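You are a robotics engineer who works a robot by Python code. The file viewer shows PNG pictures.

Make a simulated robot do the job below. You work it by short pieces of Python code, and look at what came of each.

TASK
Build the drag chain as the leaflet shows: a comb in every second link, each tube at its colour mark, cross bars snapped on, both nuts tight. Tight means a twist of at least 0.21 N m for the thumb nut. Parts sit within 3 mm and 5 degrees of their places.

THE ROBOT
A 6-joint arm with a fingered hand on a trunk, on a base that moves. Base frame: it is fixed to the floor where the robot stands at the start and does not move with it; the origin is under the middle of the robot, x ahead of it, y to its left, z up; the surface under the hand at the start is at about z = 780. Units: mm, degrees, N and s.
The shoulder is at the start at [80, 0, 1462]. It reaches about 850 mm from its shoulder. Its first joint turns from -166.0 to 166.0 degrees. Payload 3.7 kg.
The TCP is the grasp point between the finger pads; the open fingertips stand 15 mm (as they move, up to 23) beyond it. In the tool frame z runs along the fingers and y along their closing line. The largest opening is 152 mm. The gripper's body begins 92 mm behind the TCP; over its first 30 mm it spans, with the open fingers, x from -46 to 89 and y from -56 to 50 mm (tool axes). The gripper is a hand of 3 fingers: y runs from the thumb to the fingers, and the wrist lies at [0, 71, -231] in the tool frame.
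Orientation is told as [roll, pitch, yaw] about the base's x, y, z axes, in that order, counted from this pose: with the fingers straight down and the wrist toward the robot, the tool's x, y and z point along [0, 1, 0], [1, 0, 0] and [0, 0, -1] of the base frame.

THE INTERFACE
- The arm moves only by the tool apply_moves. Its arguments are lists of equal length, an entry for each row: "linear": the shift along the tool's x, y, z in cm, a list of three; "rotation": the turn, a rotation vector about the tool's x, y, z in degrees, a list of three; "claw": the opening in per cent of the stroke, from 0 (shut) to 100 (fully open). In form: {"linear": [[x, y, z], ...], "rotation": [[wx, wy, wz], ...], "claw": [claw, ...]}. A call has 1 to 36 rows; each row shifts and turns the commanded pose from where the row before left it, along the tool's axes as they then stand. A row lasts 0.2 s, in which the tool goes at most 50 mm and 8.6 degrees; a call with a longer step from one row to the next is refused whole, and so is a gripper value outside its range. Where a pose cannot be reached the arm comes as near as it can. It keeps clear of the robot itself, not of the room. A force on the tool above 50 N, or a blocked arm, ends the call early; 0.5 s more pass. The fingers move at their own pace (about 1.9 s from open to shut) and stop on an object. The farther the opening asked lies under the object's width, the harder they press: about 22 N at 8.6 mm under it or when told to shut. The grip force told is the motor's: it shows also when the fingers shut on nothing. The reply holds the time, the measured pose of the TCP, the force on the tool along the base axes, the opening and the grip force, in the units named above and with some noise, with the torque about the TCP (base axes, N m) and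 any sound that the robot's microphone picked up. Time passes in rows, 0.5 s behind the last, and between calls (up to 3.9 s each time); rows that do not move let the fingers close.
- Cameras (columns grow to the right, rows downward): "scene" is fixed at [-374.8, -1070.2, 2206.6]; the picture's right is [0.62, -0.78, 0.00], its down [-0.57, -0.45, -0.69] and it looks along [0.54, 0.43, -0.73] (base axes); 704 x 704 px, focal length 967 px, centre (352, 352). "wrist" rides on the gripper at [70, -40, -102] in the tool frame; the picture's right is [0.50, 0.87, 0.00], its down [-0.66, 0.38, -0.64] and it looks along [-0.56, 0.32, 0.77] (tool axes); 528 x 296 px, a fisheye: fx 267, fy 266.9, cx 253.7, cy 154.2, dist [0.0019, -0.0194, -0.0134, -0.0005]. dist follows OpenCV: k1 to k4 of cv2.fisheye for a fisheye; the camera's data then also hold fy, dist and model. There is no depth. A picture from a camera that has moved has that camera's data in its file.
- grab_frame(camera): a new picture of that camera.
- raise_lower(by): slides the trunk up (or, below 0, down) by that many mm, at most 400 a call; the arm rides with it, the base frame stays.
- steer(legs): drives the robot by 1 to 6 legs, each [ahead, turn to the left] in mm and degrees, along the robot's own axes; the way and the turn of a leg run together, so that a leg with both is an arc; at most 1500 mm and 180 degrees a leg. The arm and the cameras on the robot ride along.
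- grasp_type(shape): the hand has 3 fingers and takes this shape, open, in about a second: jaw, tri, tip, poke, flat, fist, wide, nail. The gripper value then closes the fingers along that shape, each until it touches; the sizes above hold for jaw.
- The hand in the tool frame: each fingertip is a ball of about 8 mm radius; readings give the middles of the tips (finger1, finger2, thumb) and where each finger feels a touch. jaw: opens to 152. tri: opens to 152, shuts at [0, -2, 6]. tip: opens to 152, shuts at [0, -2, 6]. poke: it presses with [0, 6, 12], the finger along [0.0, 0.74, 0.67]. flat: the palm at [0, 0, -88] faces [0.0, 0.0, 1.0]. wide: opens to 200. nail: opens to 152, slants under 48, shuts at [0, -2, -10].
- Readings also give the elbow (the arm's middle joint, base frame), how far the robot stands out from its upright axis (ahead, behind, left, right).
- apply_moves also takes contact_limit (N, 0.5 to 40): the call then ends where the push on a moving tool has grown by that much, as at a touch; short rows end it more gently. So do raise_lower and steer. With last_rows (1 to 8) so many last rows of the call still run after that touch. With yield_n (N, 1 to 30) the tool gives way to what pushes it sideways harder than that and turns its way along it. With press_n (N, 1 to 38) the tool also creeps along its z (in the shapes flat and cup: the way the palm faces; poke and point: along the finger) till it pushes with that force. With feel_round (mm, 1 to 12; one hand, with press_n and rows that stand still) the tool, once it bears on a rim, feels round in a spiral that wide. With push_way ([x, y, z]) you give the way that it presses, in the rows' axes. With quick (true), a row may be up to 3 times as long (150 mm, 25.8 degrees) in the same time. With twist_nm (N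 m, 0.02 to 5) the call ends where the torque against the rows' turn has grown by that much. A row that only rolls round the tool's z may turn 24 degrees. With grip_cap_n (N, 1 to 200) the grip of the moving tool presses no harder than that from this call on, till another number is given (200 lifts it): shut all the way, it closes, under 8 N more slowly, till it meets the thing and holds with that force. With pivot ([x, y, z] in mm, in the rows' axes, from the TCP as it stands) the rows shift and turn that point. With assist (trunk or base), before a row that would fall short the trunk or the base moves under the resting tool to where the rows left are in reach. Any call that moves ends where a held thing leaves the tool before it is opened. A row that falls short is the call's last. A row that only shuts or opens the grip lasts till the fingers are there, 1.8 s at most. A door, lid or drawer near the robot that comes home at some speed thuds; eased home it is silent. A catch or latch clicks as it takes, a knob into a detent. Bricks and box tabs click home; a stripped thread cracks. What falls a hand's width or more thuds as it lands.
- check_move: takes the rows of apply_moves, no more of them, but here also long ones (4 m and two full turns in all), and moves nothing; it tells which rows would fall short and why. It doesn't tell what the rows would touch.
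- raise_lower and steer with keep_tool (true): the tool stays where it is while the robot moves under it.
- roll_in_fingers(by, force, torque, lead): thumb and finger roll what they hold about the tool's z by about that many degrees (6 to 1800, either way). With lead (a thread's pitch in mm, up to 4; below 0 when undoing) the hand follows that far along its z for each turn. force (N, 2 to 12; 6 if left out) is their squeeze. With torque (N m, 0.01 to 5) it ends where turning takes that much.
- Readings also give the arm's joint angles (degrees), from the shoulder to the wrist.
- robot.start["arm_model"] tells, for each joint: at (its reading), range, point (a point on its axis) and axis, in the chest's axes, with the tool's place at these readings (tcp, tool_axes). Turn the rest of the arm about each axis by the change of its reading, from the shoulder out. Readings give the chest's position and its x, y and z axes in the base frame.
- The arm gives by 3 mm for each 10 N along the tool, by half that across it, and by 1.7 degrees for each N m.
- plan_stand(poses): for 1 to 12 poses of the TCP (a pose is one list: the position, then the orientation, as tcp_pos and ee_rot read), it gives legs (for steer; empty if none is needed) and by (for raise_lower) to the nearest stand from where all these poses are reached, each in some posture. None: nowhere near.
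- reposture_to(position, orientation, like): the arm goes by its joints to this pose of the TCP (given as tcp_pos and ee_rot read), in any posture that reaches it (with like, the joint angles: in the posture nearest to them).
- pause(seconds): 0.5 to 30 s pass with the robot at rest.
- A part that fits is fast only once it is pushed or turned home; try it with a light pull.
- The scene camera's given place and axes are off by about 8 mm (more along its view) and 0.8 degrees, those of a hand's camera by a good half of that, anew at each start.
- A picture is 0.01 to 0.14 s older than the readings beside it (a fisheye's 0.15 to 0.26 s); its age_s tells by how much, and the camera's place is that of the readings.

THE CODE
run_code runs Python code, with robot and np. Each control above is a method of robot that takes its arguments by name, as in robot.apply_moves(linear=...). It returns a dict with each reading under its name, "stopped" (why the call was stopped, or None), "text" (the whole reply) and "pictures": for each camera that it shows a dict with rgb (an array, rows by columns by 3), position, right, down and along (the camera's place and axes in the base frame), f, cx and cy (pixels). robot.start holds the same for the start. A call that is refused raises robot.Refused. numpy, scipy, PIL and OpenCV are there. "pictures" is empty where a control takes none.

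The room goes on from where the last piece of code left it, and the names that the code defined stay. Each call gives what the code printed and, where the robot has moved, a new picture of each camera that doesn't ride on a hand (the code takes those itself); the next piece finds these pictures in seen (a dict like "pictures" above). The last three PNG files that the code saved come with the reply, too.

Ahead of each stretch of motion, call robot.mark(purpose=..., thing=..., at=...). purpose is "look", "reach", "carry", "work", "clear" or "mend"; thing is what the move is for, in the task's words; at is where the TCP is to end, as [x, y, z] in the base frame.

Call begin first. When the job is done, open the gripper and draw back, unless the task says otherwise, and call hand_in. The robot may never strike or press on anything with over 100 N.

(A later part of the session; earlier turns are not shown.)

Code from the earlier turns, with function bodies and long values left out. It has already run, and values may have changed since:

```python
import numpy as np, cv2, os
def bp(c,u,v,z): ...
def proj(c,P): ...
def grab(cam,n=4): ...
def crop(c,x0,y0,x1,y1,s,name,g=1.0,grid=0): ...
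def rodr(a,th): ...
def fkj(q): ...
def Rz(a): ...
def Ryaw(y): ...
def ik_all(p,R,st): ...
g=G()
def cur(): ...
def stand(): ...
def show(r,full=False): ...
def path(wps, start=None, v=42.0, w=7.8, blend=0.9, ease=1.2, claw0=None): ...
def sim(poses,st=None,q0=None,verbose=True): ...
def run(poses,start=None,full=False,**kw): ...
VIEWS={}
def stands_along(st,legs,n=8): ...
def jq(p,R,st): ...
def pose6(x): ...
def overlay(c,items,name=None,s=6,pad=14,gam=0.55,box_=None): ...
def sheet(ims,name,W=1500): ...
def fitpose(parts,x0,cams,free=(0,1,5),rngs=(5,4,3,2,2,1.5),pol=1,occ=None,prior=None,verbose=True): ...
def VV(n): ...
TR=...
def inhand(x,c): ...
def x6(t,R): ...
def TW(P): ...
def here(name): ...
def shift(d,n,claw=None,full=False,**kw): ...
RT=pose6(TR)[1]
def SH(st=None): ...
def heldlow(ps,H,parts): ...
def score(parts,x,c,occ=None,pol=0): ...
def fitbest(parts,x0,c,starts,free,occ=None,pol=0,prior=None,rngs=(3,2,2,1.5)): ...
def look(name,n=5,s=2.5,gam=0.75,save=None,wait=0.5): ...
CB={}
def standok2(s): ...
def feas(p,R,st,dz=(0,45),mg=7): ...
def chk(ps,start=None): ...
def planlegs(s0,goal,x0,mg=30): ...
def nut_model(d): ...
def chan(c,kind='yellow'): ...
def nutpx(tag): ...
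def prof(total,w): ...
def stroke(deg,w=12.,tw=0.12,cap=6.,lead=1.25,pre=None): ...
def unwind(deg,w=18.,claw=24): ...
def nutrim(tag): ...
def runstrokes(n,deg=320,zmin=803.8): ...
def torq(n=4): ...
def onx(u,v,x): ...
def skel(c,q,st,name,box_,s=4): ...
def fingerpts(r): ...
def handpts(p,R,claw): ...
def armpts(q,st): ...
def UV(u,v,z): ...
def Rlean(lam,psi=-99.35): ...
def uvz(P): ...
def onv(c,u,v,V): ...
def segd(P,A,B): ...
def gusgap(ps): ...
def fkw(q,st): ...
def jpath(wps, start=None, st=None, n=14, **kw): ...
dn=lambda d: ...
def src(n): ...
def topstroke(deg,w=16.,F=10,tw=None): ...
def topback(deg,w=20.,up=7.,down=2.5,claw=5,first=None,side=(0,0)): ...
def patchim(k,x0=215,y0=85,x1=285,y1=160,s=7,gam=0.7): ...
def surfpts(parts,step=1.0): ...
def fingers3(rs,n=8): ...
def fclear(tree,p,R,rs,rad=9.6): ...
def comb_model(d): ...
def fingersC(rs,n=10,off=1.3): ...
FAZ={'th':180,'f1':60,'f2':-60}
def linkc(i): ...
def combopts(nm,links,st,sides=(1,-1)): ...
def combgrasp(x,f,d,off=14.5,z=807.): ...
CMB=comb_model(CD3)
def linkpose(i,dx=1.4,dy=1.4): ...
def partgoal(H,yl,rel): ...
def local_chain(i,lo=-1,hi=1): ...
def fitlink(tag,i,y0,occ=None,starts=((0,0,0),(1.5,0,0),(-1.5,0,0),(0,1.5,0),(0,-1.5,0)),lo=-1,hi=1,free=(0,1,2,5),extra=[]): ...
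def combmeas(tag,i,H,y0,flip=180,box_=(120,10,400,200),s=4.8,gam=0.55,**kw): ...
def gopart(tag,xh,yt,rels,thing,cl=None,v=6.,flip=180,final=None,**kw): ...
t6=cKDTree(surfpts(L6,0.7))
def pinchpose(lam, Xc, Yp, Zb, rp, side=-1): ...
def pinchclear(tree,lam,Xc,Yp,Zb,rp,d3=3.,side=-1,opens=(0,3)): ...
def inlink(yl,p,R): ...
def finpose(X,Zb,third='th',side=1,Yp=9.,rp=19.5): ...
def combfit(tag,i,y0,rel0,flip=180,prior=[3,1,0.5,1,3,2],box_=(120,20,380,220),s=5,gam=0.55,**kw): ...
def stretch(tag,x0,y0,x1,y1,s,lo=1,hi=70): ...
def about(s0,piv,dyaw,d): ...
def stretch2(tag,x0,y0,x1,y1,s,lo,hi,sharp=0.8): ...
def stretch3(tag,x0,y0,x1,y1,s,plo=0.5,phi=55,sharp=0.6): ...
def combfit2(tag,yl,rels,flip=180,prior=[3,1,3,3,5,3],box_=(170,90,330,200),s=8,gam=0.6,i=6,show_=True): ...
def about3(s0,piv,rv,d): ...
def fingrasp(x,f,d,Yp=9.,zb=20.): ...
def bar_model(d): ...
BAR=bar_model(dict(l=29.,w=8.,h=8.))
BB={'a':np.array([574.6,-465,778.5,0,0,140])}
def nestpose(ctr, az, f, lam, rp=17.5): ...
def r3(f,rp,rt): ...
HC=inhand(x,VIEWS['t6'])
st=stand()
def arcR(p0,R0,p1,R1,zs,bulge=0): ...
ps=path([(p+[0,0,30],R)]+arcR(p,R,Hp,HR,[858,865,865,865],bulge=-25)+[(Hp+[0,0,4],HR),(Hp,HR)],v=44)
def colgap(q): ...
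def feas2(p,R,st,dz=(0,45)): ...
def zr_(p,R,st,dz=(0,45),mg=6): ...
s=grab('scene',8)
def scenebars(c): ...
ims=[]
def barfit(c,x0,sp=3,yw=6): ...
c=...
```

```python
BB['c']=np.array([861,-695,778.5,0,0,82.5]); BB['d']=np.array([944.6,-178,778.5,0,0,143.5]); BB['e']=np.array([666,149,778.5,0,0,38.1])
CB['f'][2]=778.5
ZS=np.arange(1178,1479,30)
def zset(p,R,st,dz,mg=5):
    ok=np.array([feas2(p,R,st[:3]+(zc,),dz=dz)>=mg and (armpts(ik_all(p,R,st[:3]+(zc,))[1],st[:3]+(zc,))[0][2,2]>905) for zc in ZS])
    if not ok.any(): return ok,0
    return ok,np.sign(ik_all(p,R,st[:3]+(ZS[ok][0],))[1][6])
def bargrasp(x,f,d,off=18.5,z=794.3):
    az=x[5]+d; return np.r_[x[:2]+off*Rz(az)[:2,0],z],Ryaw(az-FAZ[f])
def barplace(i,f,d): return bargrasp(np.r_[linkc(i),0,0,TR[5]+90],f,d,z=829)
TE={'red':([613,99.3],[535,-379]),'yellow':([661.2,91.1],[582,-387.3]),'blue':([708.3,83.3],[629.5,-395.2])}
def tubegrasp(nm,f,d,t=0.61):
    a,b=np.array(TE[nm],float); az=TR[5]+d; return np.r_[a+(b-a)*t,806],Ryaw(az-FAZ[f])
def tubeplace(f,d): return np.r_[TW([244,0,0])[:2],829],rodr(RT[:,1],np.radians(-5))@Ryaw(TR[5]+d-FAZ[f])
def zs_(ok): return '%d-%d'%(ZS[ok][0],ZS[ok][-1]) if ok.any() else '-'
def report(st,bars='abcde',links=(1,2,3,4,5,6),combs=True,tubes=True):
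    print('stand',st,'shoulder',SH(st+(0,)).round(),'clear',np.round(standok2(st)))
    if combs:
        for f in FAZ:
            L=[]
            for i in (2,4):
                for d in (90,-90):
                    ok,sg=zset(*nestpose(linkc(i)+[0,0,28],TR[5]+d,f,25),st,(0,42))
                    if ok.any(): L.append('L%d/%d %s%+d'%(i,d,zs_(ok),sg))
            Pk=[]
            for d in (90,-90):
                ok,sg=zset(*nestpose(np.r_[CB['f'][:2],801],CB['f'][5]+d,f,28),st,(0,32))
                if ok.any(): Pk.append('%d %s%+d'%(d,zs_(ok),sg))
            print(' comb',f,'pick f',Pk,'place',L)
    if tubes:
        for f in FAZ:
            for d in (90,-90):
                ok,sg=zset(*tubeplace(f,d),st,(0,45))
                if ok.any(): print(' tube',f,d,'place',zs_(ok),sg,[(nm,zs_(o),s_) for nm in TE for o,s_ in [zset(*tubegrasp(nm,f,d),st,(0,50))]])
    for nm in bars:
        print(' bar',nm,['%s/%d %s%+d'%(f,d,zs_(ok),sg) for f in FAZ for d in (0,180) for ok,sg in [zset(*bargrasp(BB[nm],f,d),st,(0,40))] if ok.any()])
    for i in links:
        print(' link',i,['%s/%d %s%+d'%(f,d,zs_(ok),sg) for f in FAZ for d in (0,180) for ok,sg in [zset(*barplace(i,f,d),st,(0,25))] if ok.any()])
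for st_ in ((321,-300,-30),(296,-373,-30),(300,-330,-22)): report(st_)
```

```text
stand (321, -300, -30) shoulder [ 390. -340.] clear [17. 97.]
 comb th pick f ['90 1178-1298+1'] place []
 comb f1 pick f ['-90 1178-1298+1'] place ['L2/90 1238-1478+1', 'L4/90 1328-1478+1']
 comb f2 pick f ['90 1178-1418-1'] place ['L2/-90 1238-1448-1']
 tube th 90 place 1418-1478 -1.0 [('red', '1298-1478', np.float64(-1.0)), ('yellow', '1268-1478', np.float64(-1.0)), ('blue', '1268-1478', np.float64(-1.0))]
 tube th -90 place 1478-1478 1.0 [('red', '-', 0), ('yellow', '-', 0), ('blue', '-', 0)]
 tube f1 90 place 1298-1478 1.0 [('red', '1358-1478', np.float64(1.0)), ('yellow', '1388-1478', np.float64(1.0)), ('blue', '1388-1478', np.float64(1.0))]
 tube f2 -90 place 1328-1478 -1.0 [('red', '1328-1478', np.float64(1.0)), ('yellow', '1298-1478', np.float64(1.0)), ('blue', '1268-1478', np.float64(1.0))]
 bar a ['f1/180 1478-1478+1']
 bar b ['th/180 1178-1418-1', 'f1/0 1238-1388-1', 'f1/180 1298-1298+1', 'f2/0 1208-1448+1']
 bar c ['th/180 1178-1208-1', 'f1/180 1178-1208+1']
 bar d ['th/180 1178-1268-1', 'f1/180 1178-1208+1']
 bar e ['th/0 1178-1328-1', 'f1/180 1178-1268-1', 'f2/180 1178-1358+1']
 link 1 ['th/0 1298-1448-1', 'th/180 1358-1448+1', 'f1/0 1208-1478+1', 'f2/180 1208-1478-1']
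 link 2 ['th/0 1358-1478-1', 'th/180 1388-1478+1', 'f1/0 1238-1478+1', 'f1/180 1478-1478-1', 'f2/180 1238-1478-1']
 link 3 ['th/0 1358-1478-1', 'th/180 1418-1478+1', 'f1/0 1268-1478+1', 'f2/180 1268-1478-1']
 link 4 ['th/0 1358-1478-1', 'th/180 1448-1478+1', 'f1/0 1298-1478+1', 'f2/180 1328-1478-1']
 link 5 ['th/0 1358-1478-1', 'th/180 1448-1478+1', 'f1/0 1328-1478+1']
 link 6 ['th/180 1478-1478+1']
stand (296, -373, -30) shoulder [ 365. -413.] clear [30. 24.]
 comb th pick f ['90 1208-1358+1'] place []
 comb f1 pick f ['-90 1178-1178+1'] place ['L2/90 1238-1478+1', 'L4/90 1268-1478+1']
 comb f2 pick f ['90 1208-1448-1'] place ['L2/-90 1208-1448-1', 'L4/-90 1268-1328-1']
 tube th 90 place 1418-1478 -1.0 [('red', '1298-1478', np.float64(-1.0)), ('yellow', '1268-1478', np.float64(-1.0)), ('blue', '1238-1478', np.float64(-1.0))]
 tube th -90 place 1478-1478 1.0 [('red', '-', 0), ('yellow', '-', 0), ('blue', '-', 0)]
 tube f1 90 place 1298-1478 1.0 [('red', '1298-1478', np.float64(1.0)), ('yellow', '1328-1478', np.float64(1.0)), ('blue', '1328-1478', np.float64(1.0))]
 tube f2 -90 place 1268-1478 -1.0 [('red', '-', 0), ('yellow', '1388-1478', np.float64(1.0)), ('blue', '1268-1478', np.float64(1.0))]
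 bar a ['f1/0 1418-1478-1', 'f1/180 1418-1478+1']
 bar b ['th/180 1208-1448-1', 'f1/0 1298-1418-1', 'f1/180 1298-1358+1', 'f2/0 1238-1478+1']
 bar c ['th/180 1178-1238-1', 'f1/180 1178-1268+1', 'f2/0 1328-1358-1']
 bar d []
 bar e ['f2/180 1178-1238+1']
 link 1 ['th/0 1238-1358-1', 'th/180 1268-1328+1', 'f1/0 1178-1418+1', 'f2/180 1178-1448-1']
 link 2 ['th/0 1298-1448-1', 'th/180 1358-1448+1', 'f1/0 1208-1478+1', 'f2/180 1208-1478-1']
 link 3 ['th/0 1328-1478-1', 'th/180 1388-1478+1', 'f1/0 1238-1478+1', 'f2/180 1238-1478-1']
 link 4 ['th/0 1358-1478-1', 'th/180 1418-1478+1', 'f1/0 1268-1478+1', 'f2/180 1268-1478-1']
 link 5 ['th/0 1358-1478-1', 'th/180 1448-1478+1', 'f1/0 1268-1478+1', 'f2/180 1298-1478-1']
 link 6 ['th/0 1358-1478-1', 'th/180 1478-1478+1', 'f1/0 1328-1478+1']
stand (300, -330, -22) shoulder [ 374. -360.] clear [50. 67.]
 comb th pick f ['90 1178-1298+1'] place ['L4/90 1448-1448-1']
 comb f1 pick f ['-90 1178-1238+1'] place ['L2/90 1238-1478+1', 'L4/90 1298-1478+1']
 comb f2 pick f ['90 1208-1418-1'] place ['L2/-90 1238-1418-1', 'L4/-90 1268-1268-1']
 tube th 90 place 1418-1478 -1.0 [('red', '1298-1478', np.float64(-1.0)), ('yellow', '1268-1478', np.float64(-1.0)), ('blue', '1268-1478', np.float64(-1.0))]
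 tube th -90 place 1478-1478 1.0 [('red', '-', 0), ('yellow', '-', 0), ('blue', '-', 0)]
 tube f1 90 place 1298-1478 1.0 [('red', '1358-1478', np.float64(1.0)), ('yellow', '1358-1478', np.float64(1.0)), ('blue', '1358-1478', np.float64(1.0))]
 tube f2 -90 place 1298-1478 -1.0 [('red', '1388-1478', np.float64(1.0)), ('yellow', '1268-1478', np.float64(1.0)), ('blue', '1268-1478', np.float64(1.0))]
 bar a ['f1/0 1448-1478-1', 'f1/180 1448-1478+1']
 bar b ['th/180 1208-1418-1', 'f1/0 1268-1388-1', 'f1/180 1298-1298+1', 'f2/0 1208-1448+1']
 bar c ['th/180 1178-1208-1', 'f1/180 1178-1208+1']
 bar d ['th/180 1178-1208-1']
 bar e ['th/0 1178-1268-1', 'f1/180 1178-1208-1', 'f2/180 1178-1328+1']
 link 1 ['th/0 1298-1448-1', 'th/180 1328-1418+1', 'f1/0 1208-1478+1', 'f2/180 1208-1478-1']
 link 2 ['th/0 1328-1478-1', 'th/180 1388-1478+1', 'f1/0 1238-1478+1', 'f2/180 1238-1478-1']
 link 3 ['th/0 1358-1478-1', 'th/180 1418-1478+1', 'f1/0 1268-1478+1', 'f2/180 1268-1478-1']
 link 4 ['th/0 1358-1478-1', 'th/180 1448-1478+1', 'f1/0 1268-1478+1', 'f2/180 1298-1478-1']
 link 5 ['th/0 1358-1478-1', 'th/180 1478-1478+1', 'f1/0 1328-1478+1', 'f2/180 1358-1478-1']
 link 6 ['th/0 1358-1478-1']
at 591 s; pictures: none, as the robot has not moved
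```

```python
def bestz(items,st,zs=range(1170,1479,12)):
    best=(-99,0)
    for zc in zs:
        s=st[:3]+(zc,); m=min(feas2(p,R,s,dz=dz) for p,R,dz in items)
        if m>best[0] and all(armpts(ik_all(p,R,s)[1],s)[0][2,2]>900 for p,R,dz in items): best=(round(float(m)),zc)
    return best
def evalstand(st):
    return [bestz([nestpose(linkc(4)+[0,0,28],TR[5]+90,'f1',23)+((0,42),)],st,zs=(1360,)),
      bestz([nestpose(np.r_[CB['f'][:2],801],CB['f'][5]-90,'f1',28)+((0,32),),nestpose(linkc(2)+[0,0,28],TR[5]+90,'f1',25)+((0,42),)],st),
      bestz([tubeplace('f1',90)+((0,45),)]+[tubegrasp(nm,'f1',90)+((0,50),) for nm in ('red','blue')],st),
      bestz([bargrasp(BB['b'],'f1',180)+((0,30),),barplace(3,'f1',0)+((0,20),)],st),
      bestz([bargrasp(BB['c'],'f1',180)+((0,30),),barplace(1,'f1',0)+((0,20),)],st),
      bestz([bargrasp(BB['d'],'f1',180)+((0,30),),barplace(2,'f1',0)+((0,20),)],st)]
for st_ in ((318,-305,-24),(325,-320,-18),(330,-335,-12),(310,-320,-24),(335,-300,-14),(322,-345,-16)):
    print(st_,np.round(standok2(st_)),evalstand(st_))
```

```text
(318, -305, -24) [32. 92.] [(15, 1360), (9, 1242), (21, 1470), (13, 1302), (13, 1218), (9, 1230)]
(325, -320, -18) [36. 78.] [(16, 1360), (9, 1242), (22, 1470), (13, 1314), (20, 1254), (14, 1254)]
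(330, -335, -12) [42. 63.] [(17, 1360), (10, 1242), (23, 1470), (15, 1338), (25, 1278), (17, 1266)]
(310, -320, -24) [38. 77.] [(17, 1360), (8, 1230), (23, 1470), (14, 1314), (17, 1230), (-99, 0)]
(335, -300, -14) [38. 98.] [(13, 1360), (12, 1254), (-7, 1314), (11, 1290), (12, 1218), (20, 1290)]
(322, -345, -16) [39. 52.] [(19, 1360), (8, 1230), (24, 1470), (17, 1350), (27, 1278), (14, 1242)]
at 591 s; pictures: none, as the robot has not moved
```

```python
st=stand(); goalP=np.array([330,-335,-12.])
legs=planlegs(st,goalP,[[20,-75],[230,20],[70,50]],mg=30)
p,R=cur()
for Wp,WR_ in ((p+[0,0,45],R),(np.array([640,-450,860.]),Rz(20)@R)):
    print(Wp,[ (int(feas2(Wp,WR_,s,dz=(0,))),int(ik_all(Wp,WR_,s)[1][0])) for s in stands_along(st,legs,4)])
print([np.round(s[:3]).tolist() for s in stands_along(st,legs,3)])
```

```text
[[-45.0, -56.0], [178.0, -22.0], [188.0, 74.0]] err [ 0.1  0.4 -0.1] clear [30. 63.] cost 656
[ 560.5 -541.7  856.1] [(47, 32), (48, 15), (50, -1), (53, -17), (47, -25), (44, -35), (42, -46), (36, -58), (32, -43), (29, -25), (21, -4), (-97, 25)]
[ 640. -450.  860.] [(41, 20), (43, 3), (45, -12), (48, -28), (44, -37), (42, -48), (42, -60), (41, -72), (36, -59), (33, -44), (25, -27), (-97, -6)]
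[[190.0, -52.0, -26.0], [178.0, -43.0, -45.0], [169.0, -31.0, -64.0], [192.0, -86.0, -71.0], [207.0, -143.0, -79.0], [215.0, -202.0, -86.0], [233.0, -262.0, -61.0], [274.0, -310.0, -37.0], [331.0, -336.0, -12.0]]
at 591 s; pictures: none, as the robot has not moved
```

```python
legs=planlegs(st,goalP,[[0,-70],[150,-5],[180,70]],mg=30)
SS_=stands_along(st,legs,5); sP=SS_[-1]; y4=linkpose(4,0.5,0.3); Hp,HR=partgoal(HC,y4,[35,0,43,0,0,180]); print(Hp,jq(Hp,HR,sP))
res=[]
for wx in (620,660,700,740):
    for wy in (-400,-320,-240,-160):
        for dy in (0,20,40,60):
            Wp=np.array([wx,wy,862.]); W_=Rz(dy)@R; m=min(feas2(Wp,W_,s,dz=(0,)) for s in [st]+SS_)
            if m>12: res.append((round(np.linalg.norm(Wp-p)+np.linalg.norm(Wp-Hp)),wx,wy,dy,round(m)))
print(sorted(res)[:12])
```

```text
[[-45.0, -56.0], [178.0, -22.0], [188.0, 74.0]] err [ 0.1  0.4 -0.1] clear [30. 63.] cost 656
[ 473.  -119.1  856.6] ([-103, -17, 128, -8, -79, 157], 15)
[(502, 620, -240, 60, 18), (518, 660, -400, 20, 20), (523, 660, -320, 40, 20), (544, 660, -240, 60, 22), (566, 700, -400, 20, 21), (566, 700, -400, 40, 22), (566, 700, -400, 60, 20), (570, 700, -320, 40, 25), (570, 700, -320, 60, 21), (589, 660, -160, 60, 16), (593, 700, -240, 60, 26), (622, 740, -400, 20, 22)]
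at 591 s; pictures: none, as the robot has not moved
```

```python
p,R=cur(); Wp=np.array([660,-320,862.]); W_=Rz(40)@R
ps=path([(p+[0,0,30],R),(p*0.7+Wp*0.3+[0,0,30],Rz(10)@R),(Wp,W_)],v=42); sim(ps); print(heldlow(ps,HC,CMB))
robot.mark(purpose='carry',thing='comb',at=partgoal(HC,y4,[35,0,4.3,0,0,180])[0].round(1).tolist())
r=run(ps); assert not r['stopped']
r=show(robot.steer(legs=legs,keep_tool=True)); print(stand(),np.round(standok2(stand())))
look('t7'); c=VV('t7'); p,R=here('t7')
x=fitbest(CMB,x6(p+R@HC[0],R@HC[1]),c,[[0,0,0],[0,0,0,4,0,0],[0,0,0,-4,0,0],[0,0,-1.5]],range(6),rngs=(4,3,2,1.5),prior=[2,2,2,6,6,4])
overlay(c,[(CMB,pose6(x))],'a.png',s=7,gam=0.8,box_=(170,70,330,200))
```

```text
rows 8 margin 32 maxdq 10 leaflet 216 armlow 969 end [26.0, 11.0, 98.0, 23.0, -83.0, 92.0]  
[791, 812, 820, 824, 825, 827, 828, 829]
STOP: None time_s 592.8 | tcp_pos [661.6, -318.7, 862.4] | ee_rot [24.8, -13.2, -135.4] | force [0.3, 0.8, 0.6] | ft_torque [-0.02, -0.01, 0.0] | opening 13.4 | grasp_force 4.6 | fingertips [[6.4, 4.5, 3.7], [-12.1, 6.5, 6.1], [-0.2, -16.6, 6.2]] | joint angles [26.2, 10.7, 0.0, 98.0, 23.3, -83.0, 92.4] | chest position [203.8, -56.1, 1360.3]
   > touch: [[-1.0, -0.1, 4.8], [-10.9, 3.7, 6.3], [-1.4, -14.1, 5.2]]
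   > joints allow a turn about the tool's z of: [60.0, -60.0]
STOP: None time_s 616.2 | tcp_pos [661.7, -316.3, 862.7] | ee_rot [24.6, -13.5, -135.1] | force [-0.6, 0.4, 0.6] | ft_torque [-0.03, 0.0, 0.0] | opening 13.4 | grasp_force 3.6 | fingertips [[7.6, 4.3, 4.4], [-12.9, 7.6, 6.7], [-0.2, -16.6, 6.2]] | joint angles [-39.0, -16.6, 0.0, 127.0, -9.4, -77.5, 149.8] | chest position [327.2, -331.8, 1360.9]
   > touch: [-, [-12.0, 3.7, 6.0], [-1.0, -14.4, 5.6]]
(327.2, -331.8, np.float64(-12.087553785731549), 1360.9) [45. 66.]
  score 0.537 [0.88, -1.46, 0.44, -2.74, -3.74, -0.29]
  score 0.535 [0.86, -1.45, 0.41, -2.66, -3.75, -0.32]
  score 0.530 [0.95, -1.45, 0.57, -2.65, -3.98, -0.29]
  score 0.528 [1.13, -1.43, 0.92, -2.58, -4.52, -0.2]
at 617 s; pictures: scene, a.png
```

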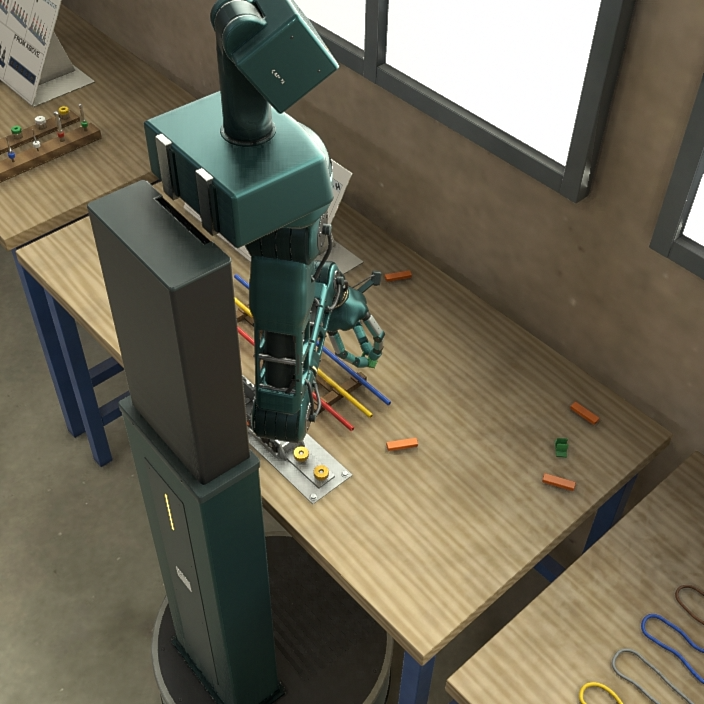

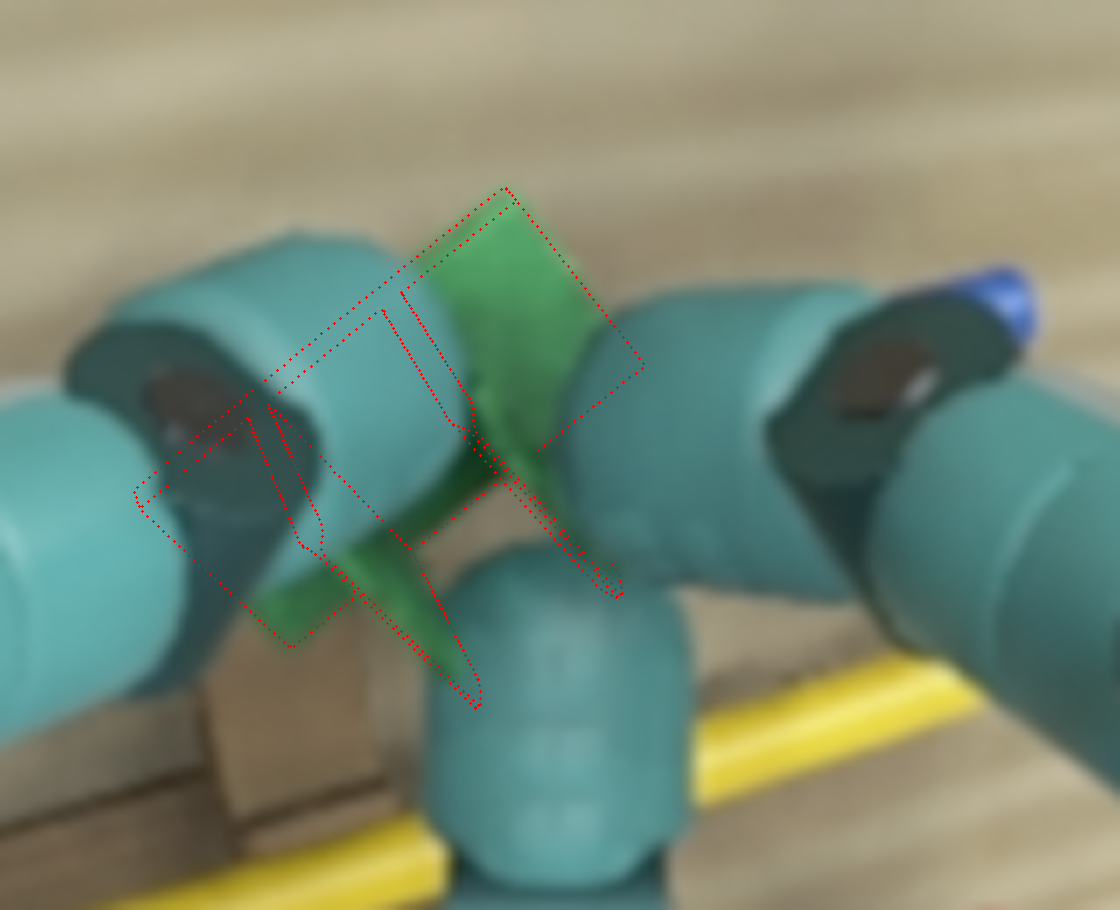

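```python
HC=inhand(x,VIEWS['t7'])
def fingersT(tips,n=10,off=1.3):
    out=[]
    for a,t,F in zip([30,150,270],tips,fingersC(np.hypot(*np.array(tips)[:,:2].T),n,off)):
        F=F.copy(); F[:n,2]+=(t[2]-6)*np.linspace(1,0,n); out.append(F)
    return out
for Z in (4.3,6,8):
    p_,R_=partgoal(HC,np.zeros(6),[35,0,Z,0,0,180]); print(Z,[round(t6.query(p_+F@R_.T)[0].min()-9.3,1) for F in fingersT(g.last['fingertips'])],np.degrees(np.arccos(-R_[2,2])).round(1))
Hp,HR=partgoal(HC,y4,[35,0,42,0,0,180]); p,R=cur()
ps=path(arcR(p,R,Hp,HR,[863,863,862],bulge=0)+[(Hp,HR)],v=42); sim(ps); print(heldlow(ps,HC,CMB)); chk(ps)
r=run(ps); look('t8'); xh,yt=combmeas('t8',4,HC,y4,box_=(120,20,400,240),s=4.5)
```

```text
4.3 [np.float64(-4.7), np.float64(2.7), np.float64(1.7)] 20.8
6 [np.float64(-3.4), np.float64(3.6), np.float64(2.6)] 20.8
8 [np.float64(-1.6), np.float64(4.5), np.float64(3.7)] 20.8
rows 9 margin 19 maxdq 8 leaflet 168 armlow 960 end [-98.0, -15.0, 127.0, -2.0, -83.0, 153.0]  
[829, 829, 830, 830, 831, 830, 829, 826, 825]
every row is in reach
fingertips at the last pose, as now bent (base frame): [[482.0, -120.0, 854.0], [464.0, -130.0, 846.0], [469.0, -103.0, 844.0]]
STOP: None time_s 619.0 | tcp_pos [472.2, -116.6, 853.8] | ee_rot [15.6, -14.3, -73.8] | force [0.2, 0.8, 0.3] | ft_torque [-0.03, 0.06, -0.03] | opening 12.2 | grasp_force 0.6 | fingertips [[10.2, 6.1, 4.4], [-13.3, 8.4, 6.9], [-0.5, -16.8, 6.6]] | joint angles [-99.3, -14.9, 0.0, 126.7, -2.9, -82.9, 153.3] | chest position [327.3, -331.8, 1360.9]
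   > touch: [-, [-11.2, 4.5, 5.7], [-2.2, -14.6, 6.3]]
   > joints allow a turn about the tool's z of: [10.0, -50.0]
fit [467.26, -118.07, 822.92, 0.96, 0.88, 79.51] n 123 med 0.25 in 0.77
  score 0.430 [0.28, 0.61, -0.93, 0.0, 0.0, -0.09]
  score 0.430 [0.28, 0.61, -0.93, 0.0, 0.0, -0.09]
  score 0.430 [0.27, 0.61, -0.92, 0.0, 0.0, -0.09]
  score 0.430 [0.27, 0.61, -0.93, 0.0, 0.0, -0.09]
COMB in link [34.1, -0.44, 41.35, -0.96, -0.88, -1.0]
at 620 s; pictures: scene, a.png
```

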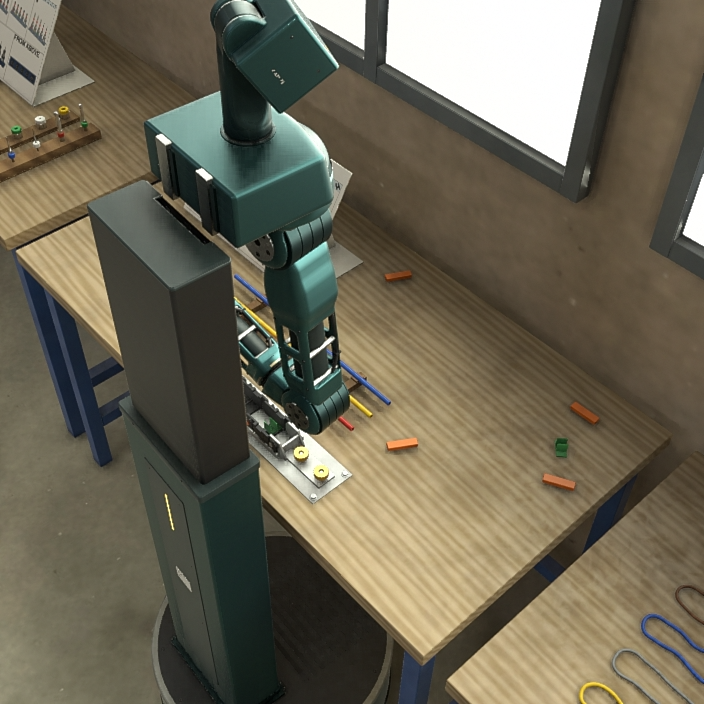

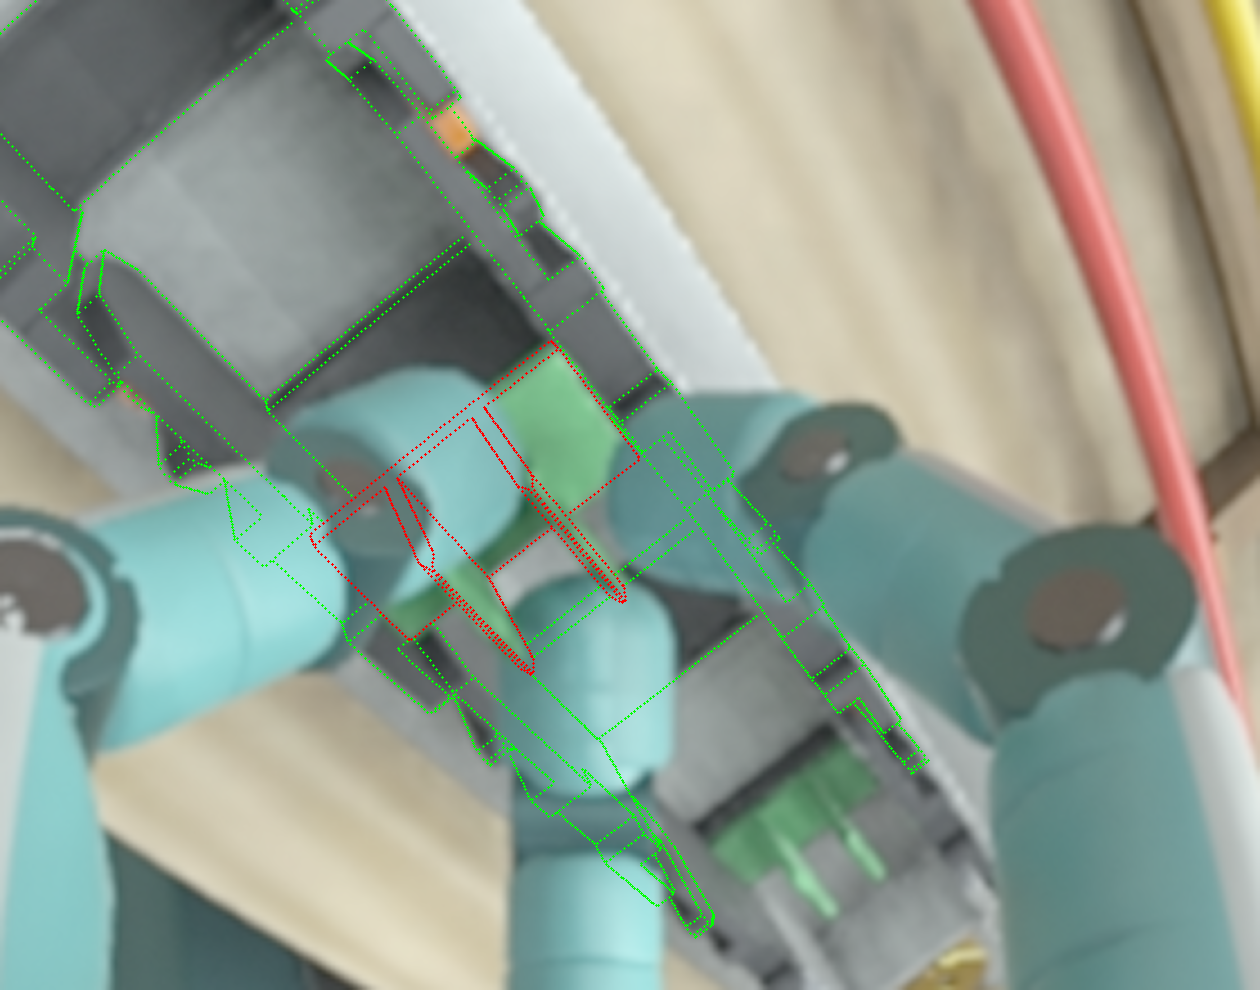

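```python
HC=inhand(xh,VIEWS['t8']); tips=np.array(g.last['fingertips']); print(tips)
def leanabout(pr,piv,a): M=rodr(np.array([1.,0,0]),np.radians(a)); return np.array(piv)+M@(pr[0]-piv),M@pr[1]
for tp in (tips,np.array([[12.1,7,6],tips[1],tips[2]])):
  for Z in (4.3,5.5):
    base=partgoal(HC,np.zeros(6),[35,0,Z,0,0,180]); pin=base[0]+base[1]@((tp[1]+tp[2])/2)
    print(Z,pin.round(1),[(a,[float(round(t6.query(p_+F@R_.T)[0].min()-9.3,1)) for F in fingersT(tp)]) for a in (0,4,8,12) for p_,R_ in [leanabout(base,pin,a)]])
    print('   base',[(a,[float(round(t6.query(p_+F@R_.T)[0].min()-9.3,1)) for F in fingersT(tp)]) for a in (3,6,9) for p_,R_ in [leanabout(base,[35,0,Z],a)]])
```

```text
[[ 11.5   6.6   5. ]
 [-13.3   8.4   6.9]
 [ -0.5 -16.8   6.6]]
4.3 [34.5 -0.1 25.3] [(0, [-4.7, 2.2, 0.3]), (4, [-3.3, 1.1, -1.0]), (8, [-1.8, 0.1, -2.5]), (12, [-0.4, -1.0, -4.0])]
   base [(3, [-3.5, 0.5, -1.6]), (6, [-2.1, -1.1, -3.6]), (9, [-0.5, -2.5, -5.5])]
5.5 [34.5 -0.1 26.5] [(0, [-3.5, 2.7, 1.0]), (4, [-2.1, 1.6, -0.3]), (8, [-0.6, 0.5, -1.7]), (12, [0.8, -0.5, -3.1])]
   base [(3, [-2.3, 1.0, -0.9]), (6, [-1.0, -0.6, -2.7]), (9, [0.5, -2.1, -4.5])]
4.3 [34.5 -0.1 25.3] [(0, [-5.3, 2.2, 0.3]), (4, [-3.9, 1.1, -1.0]), (8, [-2.4, 0.1, -2.5]), (12, [-1.0, -1.0, -4.0])]
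   base [(3, [-4.3, 0.5, -1.6]), (6, [-3.0, -1.1, -3.6]), (9, [-1.5, -2.5, -5.5])]
5.5 [34.5 -0.1 26.5] [(0, [-4.1, 2.7, 1.0]), (4, [-2.7, 1.6, -0.3]), (8, [-1.2, 0.5, -1.7]), (12, [0.2, -0.5, -3.1])]
   base [(3, [-3.1, 1.0, -0.9]), (6, [-1.8, -0.6, -2.7]), (9, [-0.4, -2.1, -4.5])]
at 620 s; pictures: none, as the robot has not moved
```

```python
def combdown(tag,xh,yt,tips,steps,cl=2.5,v=5.,X=35.1,Y=0.):
    s0=here(tag); H=inhand(xh,VIEWS[tag]); ty,Qy=pose6(yt); wp=[]
    for Z,a in steps:
        base=partgoal(H,np.zeros(6),[X,Y,Z,0,0,180]); pin=base[0]+base[1]@((tips[1]+tips[2])/2); wp.append(inlink(yt,*leanabout(base,pin,a)))
    ps=path(wp,start=s0,v=v,w=2.,blend=0.5); q,bad=sim(ps); assert not bad
    robot.mark(purpose='carry',thing='comb',at=wp[-1][0].round(1).tolist())
    return run(ps,start=s0,contact_limit=cl)
r=combdown('t8',xh,yt,tips,[(38.5,0),(29,0),(11,6)]); look('t9')
yt,_=fitlink('t9',4,yt); ty,Qy=pose6(yt); print('TCP',Qy.T@(here('t9')[0]-ty))
xh,im=combfit2('t9',yt,[[35,0,Z,rl,0,0] for Z in (10,11.5) for rl in (0,3,6)],box_=(190,70,320,190),s=8,i=4); sheet([im],'a.png')
```

```text
rows 8 margin 13 maxdq 2 leaflet 266 armlow 960 end [-107.0, -17.0, 119.0, -13.0, -75.0, 159.0]  
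STOP: None time_s 621.6 | tcp_pos [471.1, -118.6, 825.2] | ee_rot [22.2, -16.3, -74.5] | force [0.6, -0.6, 0.9] | ft_torque [-0.02, 0.07, 0.01] | opening 13.9 | grasp_force 3.2 | fingertips [[7.3, 4.2, 2.6], [-11.7, 6.5, 7.1], [-0.5, -17.3, 5.8]] | joint angles [-107.0, -16.2, 0.0, 119.5, -12.4, -75.4, 158.8] | chest position [327.2, -331.9, 1361.0]
   > touch: [-, [-11.5, 4.4, 5.9], [-1.7, -13.4, 4.9]]
   > joints allow a turn about the tool's z of: [10.0, -70.0]
  score 0.356 [-0.26, -0.12, -0.01, 0.0, 0.0, 0.32]
  score 0.356 [-0.26, -0.12, -0.01, 0.0, 0.0, 0.31]
  score 0.356 [-0.26, -0.12, -0.01, 0.0, 0.0, 0.32]
  score 0.356 [-0.27, -0.12, -0.01, 0.0, 0.0, 0.32]
TCP [34.4  3.2 41.8]
 0.441 [36.6  0.8  9.8  4.2 -0.1  0.2]
 0.434 [35.   0.1 12.3  3.   0.3 -1.1]
 0.420 [35.   0.2 11.7  3.2 -8.4 -1.6]
 0.419 [36.   0.8 10.9  6.2  0.1  1.2]
at 622 s; pictures: scene, a.png
```

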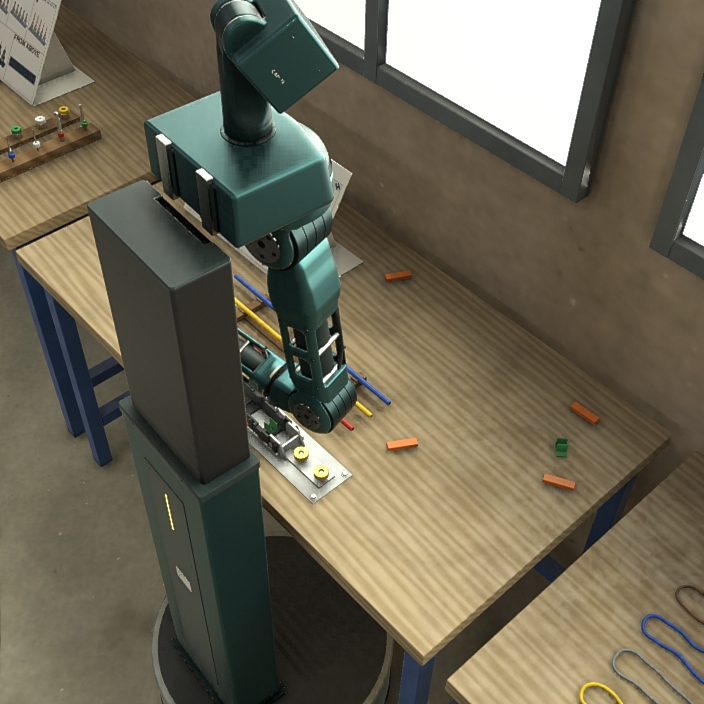

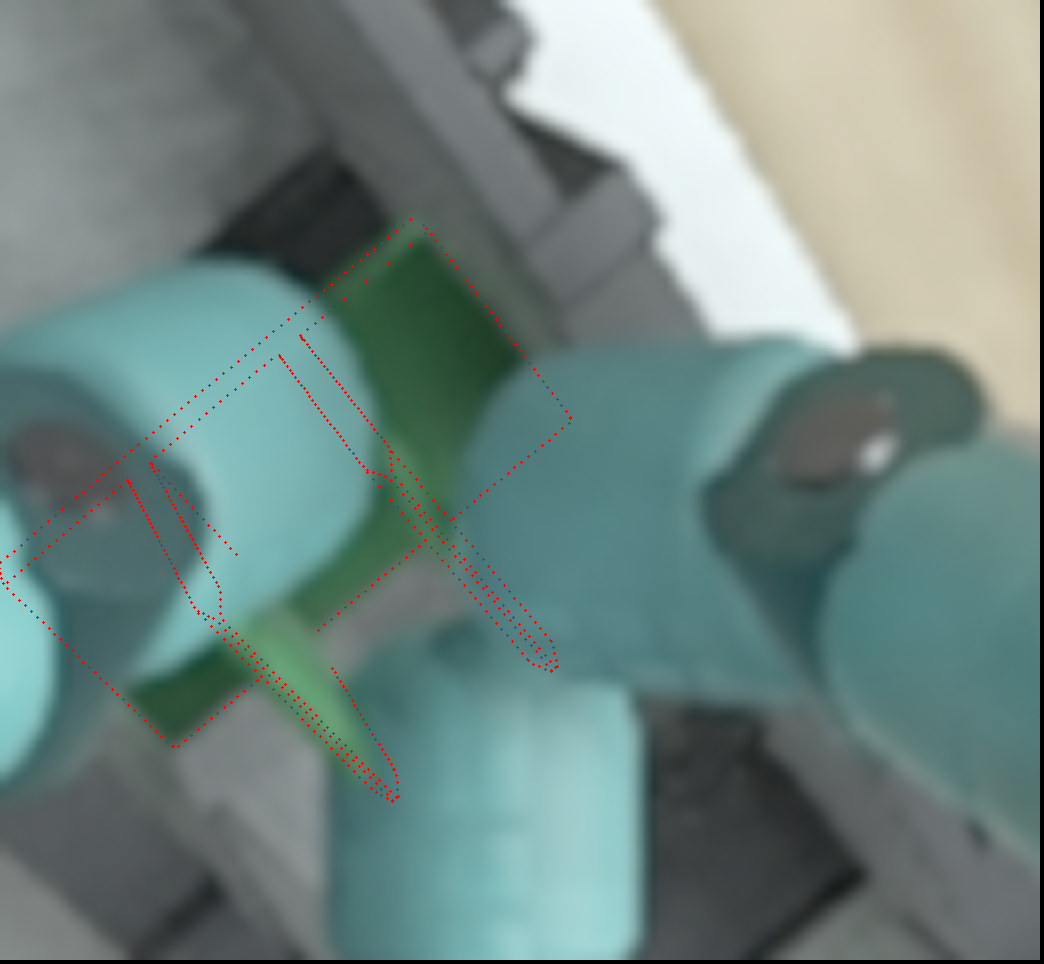

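```python
for tag in ('t8','t9'):
    y_,_=fitlink(tag,4,yt); ty_,Qy_=pose6(y_); p,R=here(tag); tp=VIEWS[tag]['tips']; print(tag,'TCP',(Qy_.T@(p-ty_)).round(1),'pinch',(Qy_.T@(p+R@((tp[1]+tp[2])/2)-ty_)).round(1),tp.tolist())
for Z in (9.5,10.5,11.5):
    x,im=combfit2('t9',yt,[[X,0.5,Z,rl,0,0] for X in (35,36.5) for rl in (2,5)],prior=[3,1,0.05,3,5,3],box_=(190,70,320,190),s=8,i=4)
sheet([patchim(k,205,85,300,180,7,0.6) for k in ('t8','t9')],'a.png')
```

```text
score 0.427 [0.26, 0.11, 0.05, 0.0, 0.0, -0.34]
  score 0.427 [0.25, 0.12, 0.05, 0.0, 0.0, -0.34]
  score 0.427 [0.25, 0.11, 0.05, 0.0, 0.0, -0.34]
  score 0.427 [0.26, 0.12, 0.05, 0.0, 0.0, -0.33]
t8 TCP [33.1  5.1 71.5] pinch [33.3 -0.1 62.3] [[11.5, 6.6, 5.0], [-13.3, 8.4, 6.9], [-0.5, -16.8, 6.6]]
  score 0.357 [-0.01, 0.02, 0.01, 0.0, 0.0, 0.02]
  score 0.356 [-0.0, -0.0, -0.0, 0.0, 0.0, -0.0]
  score 0.356 [-0.01, 0.0, 0.0, 0.0, 0.0, 0.01]
  score 0.356 [-0.0, 0.0, 0.0, 0.0, 0.0, 0.01]
t9 TCP [34.4  3.2 41.8] pinch [33.2 -0.9 32.3] [[7.3, 4.2, 2.6], [-11.7, 6.5, 7.1], [-0.5, -17.3, 5.8]]
 0.438 [36.8  0.8  9.5  4.2 -0.4  0.2]
 0.437 [36.8  0.8  9.5  5.  -1.2  0.3]
 0.422 [36.5  0.9  9.5  5.4 -9.4 -0.3]
 0.419 [36.5  1.1  9.5  5.1 -9.4 -0.5]
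 0.428 [36.2  0.8 10.5  4.3  0.3  0.3]
 0.428 [36.2  0.8 10.5  4.2  0.2  0.2]
 0.426 [36.2  0.8 10.5  4.7 -0.3  0.2]
 0.403 [35.9  0.8 10.5  5.2 -8.2 -0.2]
 0.418 [35.6  0.7 11.5  4.   0.6 -0. ]
 0.413 [35.6  0.7 11.5  4.7  0.3  0.2]
 0.412 [35.6  0.7 11.5  4.8  0.2  0.2]
 0.403 [35.6  0.8 11.5  4.   0.9  0.1]
at 622 s; pictures: a.png
```

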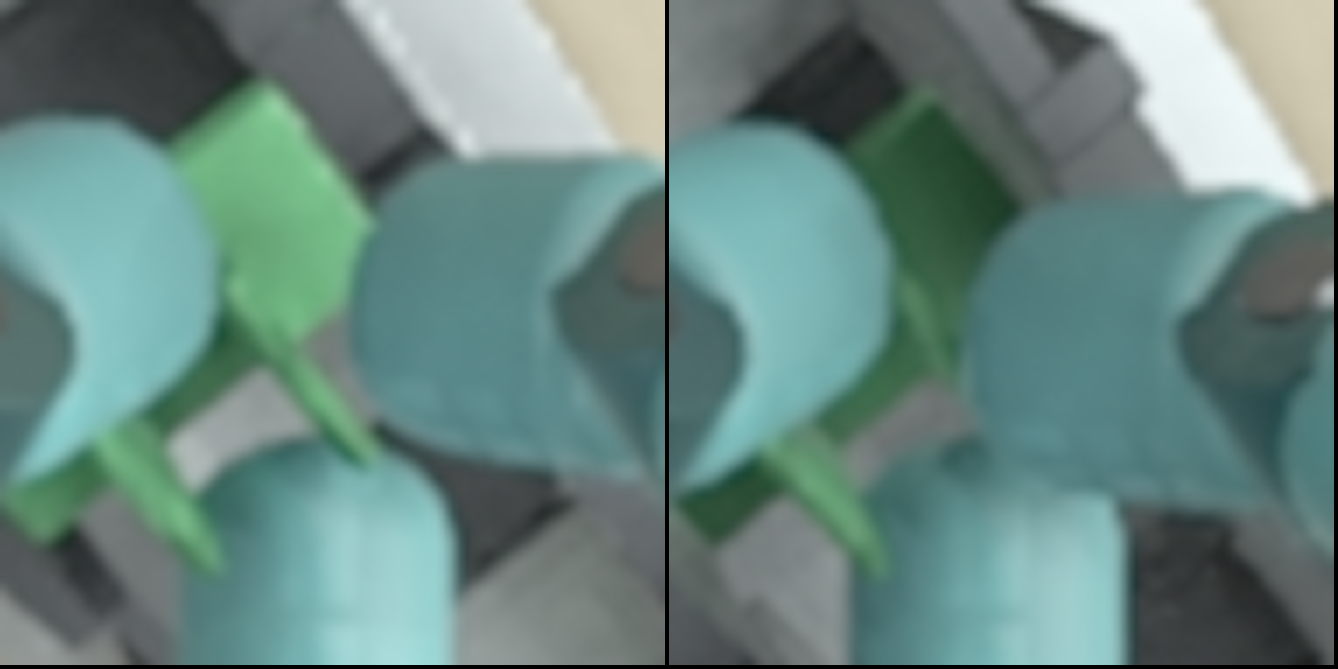

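```python
ty,Qy=pose6(yt); r=shift(Qy@[-0.4,0,-7.2],6,contact_limit=2.5); look('t10')
yt,_=fitlink('t10',4,yt); ty,Qy=pose6(yt); p,R=here('t10'); tp=VIEWS['t10']['tips']; print('TCP',(Qy.T@(p-ty)).round(1),'pinch',(Qy.T@(p+R@((tp[1]+tp[2])/2)-ty)).round(1),g.last.get('touch'))
xh,im=combfit2('t10',yt,[[35,0,Z,rl,0,0] for Z in (4.5,6.5) for rl in (0,4)],box_=(190,70,320,190),s=8,i=4,prior=[3,1,1,3,5,3]); sheet([im],'a.png')
```

```text
STOP: stopped in row 3: the force on the tool changed by as much as was asked; the commanded pose now lies on the row's line, as far along as the tool got time_s 623.1 | tcp_pos [471.0, -118.6, 825.0] | ee_rot [22.1, -16.4, -74.4] | force [1.0, -0.2, 1.1] | ft_torque [-0.03, 0.05, 0.02] | opening 13.8 | grasp_force 4.0 | fingertips [[7.3, 4.2, 2.6], [-11.7, 6.5, 7.1], [-0.5, -17.3, 5.8]] | joint angles [-106.9, -16.2, 0.0, 119.5, -12.3, -75.4, 158.7] | chest position [327.3, -331.8, 1360.9]
   > touch: [-, [-11.1, 3.7, 6.5], [-1.7, -14.3, 5.2]]
   > joints allow a turn about the tool's z of: [10.0, -70.0]
   > stopped in row 3: the force on the tool changed by as much as was asked; the commanded pose now lies on the row's line, as far along as the tool got
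  score 0.351 [-0.05, -0.06, 0.15, 0.0, 0.0, -0.12]
  score 0.351 [-0.05, -0.07, 0.15, 0.0, 0.0, -0.12]
  score 0.350 [-0.05, -0.06, 0.15, 0.0, 0.0, -0.12]
  score 0.350 [-0.06, -0.06, 0.15, 0.0, 0.0, -0.11]
TCP [34.5  3.3 41.6] pinch [33.6 -0.5 31.9] [None, [-10.5, 3.7, 6.4], [-1.2, -13.6, 5.9]]
 0.416 [ 38.6   1.1   6.4   5.6 -18.6  -1.6]
 0.298 [36.2  1.1  6.6  5.8  0.5  0.4]
 0.286 [34.9  0.6  8.2  3.8 -0.   3. ]
 0.261 [35.   0.7  7.8  4.8 -0.2  2.2]
at 624 s; pictures: scene, a.png
```

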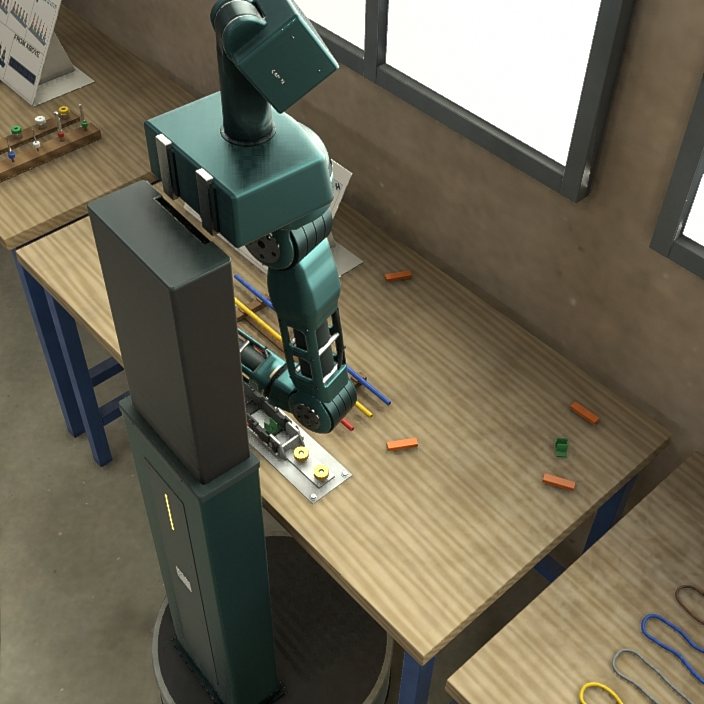

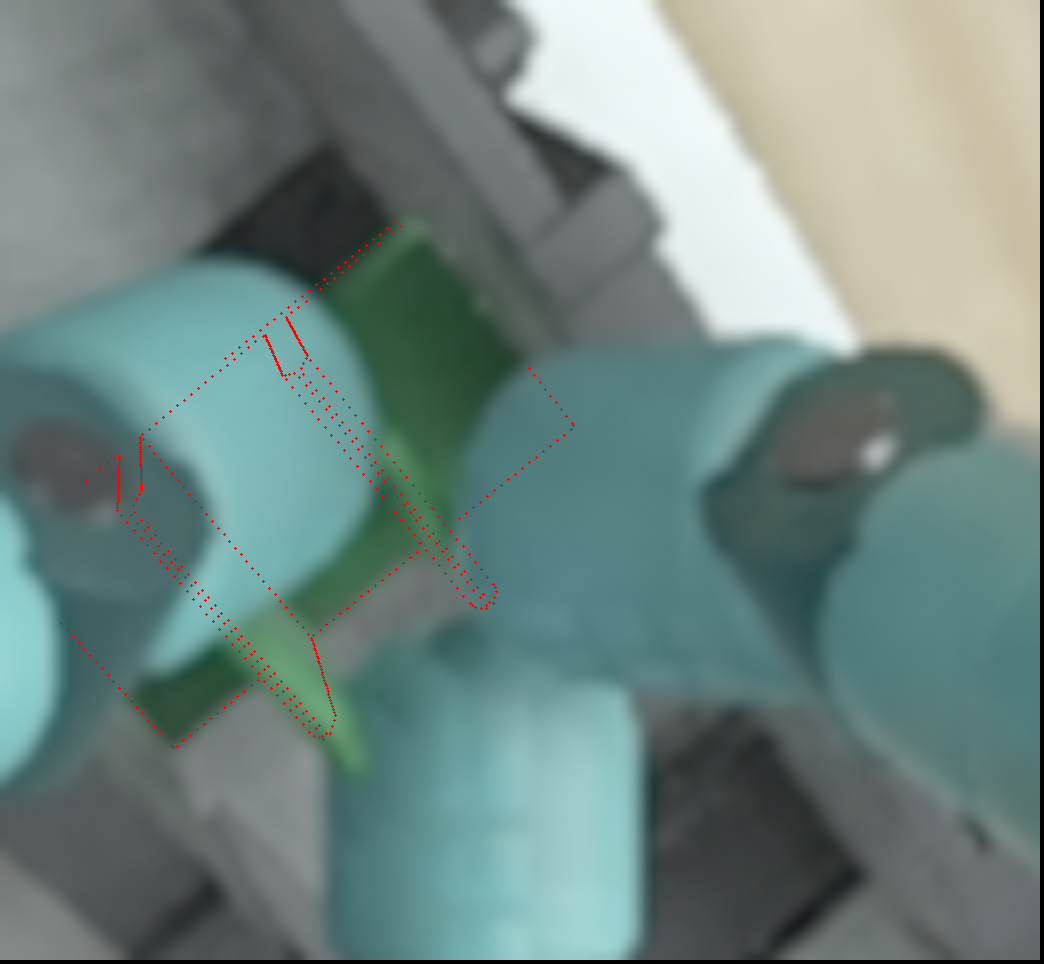

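```python
ty,Qy=pose6(yt); p,R=cur()
ps=[(p+Qy@[-1.4,0,0.2],R,g.claw)]+[(p+Qy@[-1.4,0,-z],R,g.claw) for z in (1,2.2,3.4,4.6,5.8,7)]
r=run(ps,contact_limit=3.5); look('t11')
yt,_=fitlink('t11',4,yt); ty,Qy=pose6(yt); p,R=here('t11'); tp=VIEWS['t11']['tips']; print('TCP',(Qy.T@(p-ty)).round(1),'pinch',(Qy.T@(p+R@((tp[1]+tp[2])/2)-ty)).round(1),g.last.get('touch'))
xh,im=combfit2('t11',yt,[[35,0,Z,rl,pt,0] for Z in (4.5,6.5,9) for rl in (0,4) for pt in (0,-4)],box_=(190,70,320,190),s=8,i=4,prior=[3,1,1,3,2,3]); sheet([im],'a.png')
```

```text
STOP: stopped in row 5: the force on the tool changed by as much as was asked; the commanded pose now lies on the row's line, as far along as the tool got time_s 625.2 | tcp_pos [470.1, -118.8, 823.0] | ee_rot [22.0, -16.3, -74.5] | force [0.4, 0.3, 1.3] | ft_torque [-0.04, 0.06, 0.03] | opening 13.6 | grasp_force 1.0 | fingertips [[11.6, 5.6, 6.0], [-12.6, 7.4, 7.1], [0.1, -18.4, 6.5]] | joint angles [-106.7, -16.0, 0.0, 119.2, -12.2, -75.2, 158.6] | chest position [327.3, -331.9, 1360.9]
   > touch: [-, [-11.2, 4.0, 6.0], [-2.3, -13.8, 5.9]]
   > joints allow a turn about the tool's z of: [10.0, -70.0]
   > stopped in row 5: the force on the tool changed by as much as was asked; the commanded pose now lies on the row's line, as far along as the tool got
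  score 0.380 [0.13, 0.1, 1.26, 0.0, 0.0, -0.54]
  score 0.380 [0.13, 0.1, 1.26, 0.0, 0.0, -0.54]
  score 0.380 [0.13, 0.1, 1.26, 0.0, 0.0, -0.54]
  score 0.380 [0.12, 0.1, 1.26, 0.0, 0.0, -0.54]
TCP [33.4  4.2 40.8] pinch [33.1  0.2 30.7] [None, [-11.3, 4.5, 6.3], [-1.7, -13.7, 6.2]]
 0.365 [35.2  0.6  8.9  3.1 -0.   1.7]
 0.362 [35.2  0.4  8.6  0.9 -4.  -0. ]
 0.357 [35.   0.3  8.8  0.8 -4.1  0.2]
 0.354 [35.6  0.5  8.   1.  -0.2  1.1]
at 626 s; pictures: scene, a.png
```

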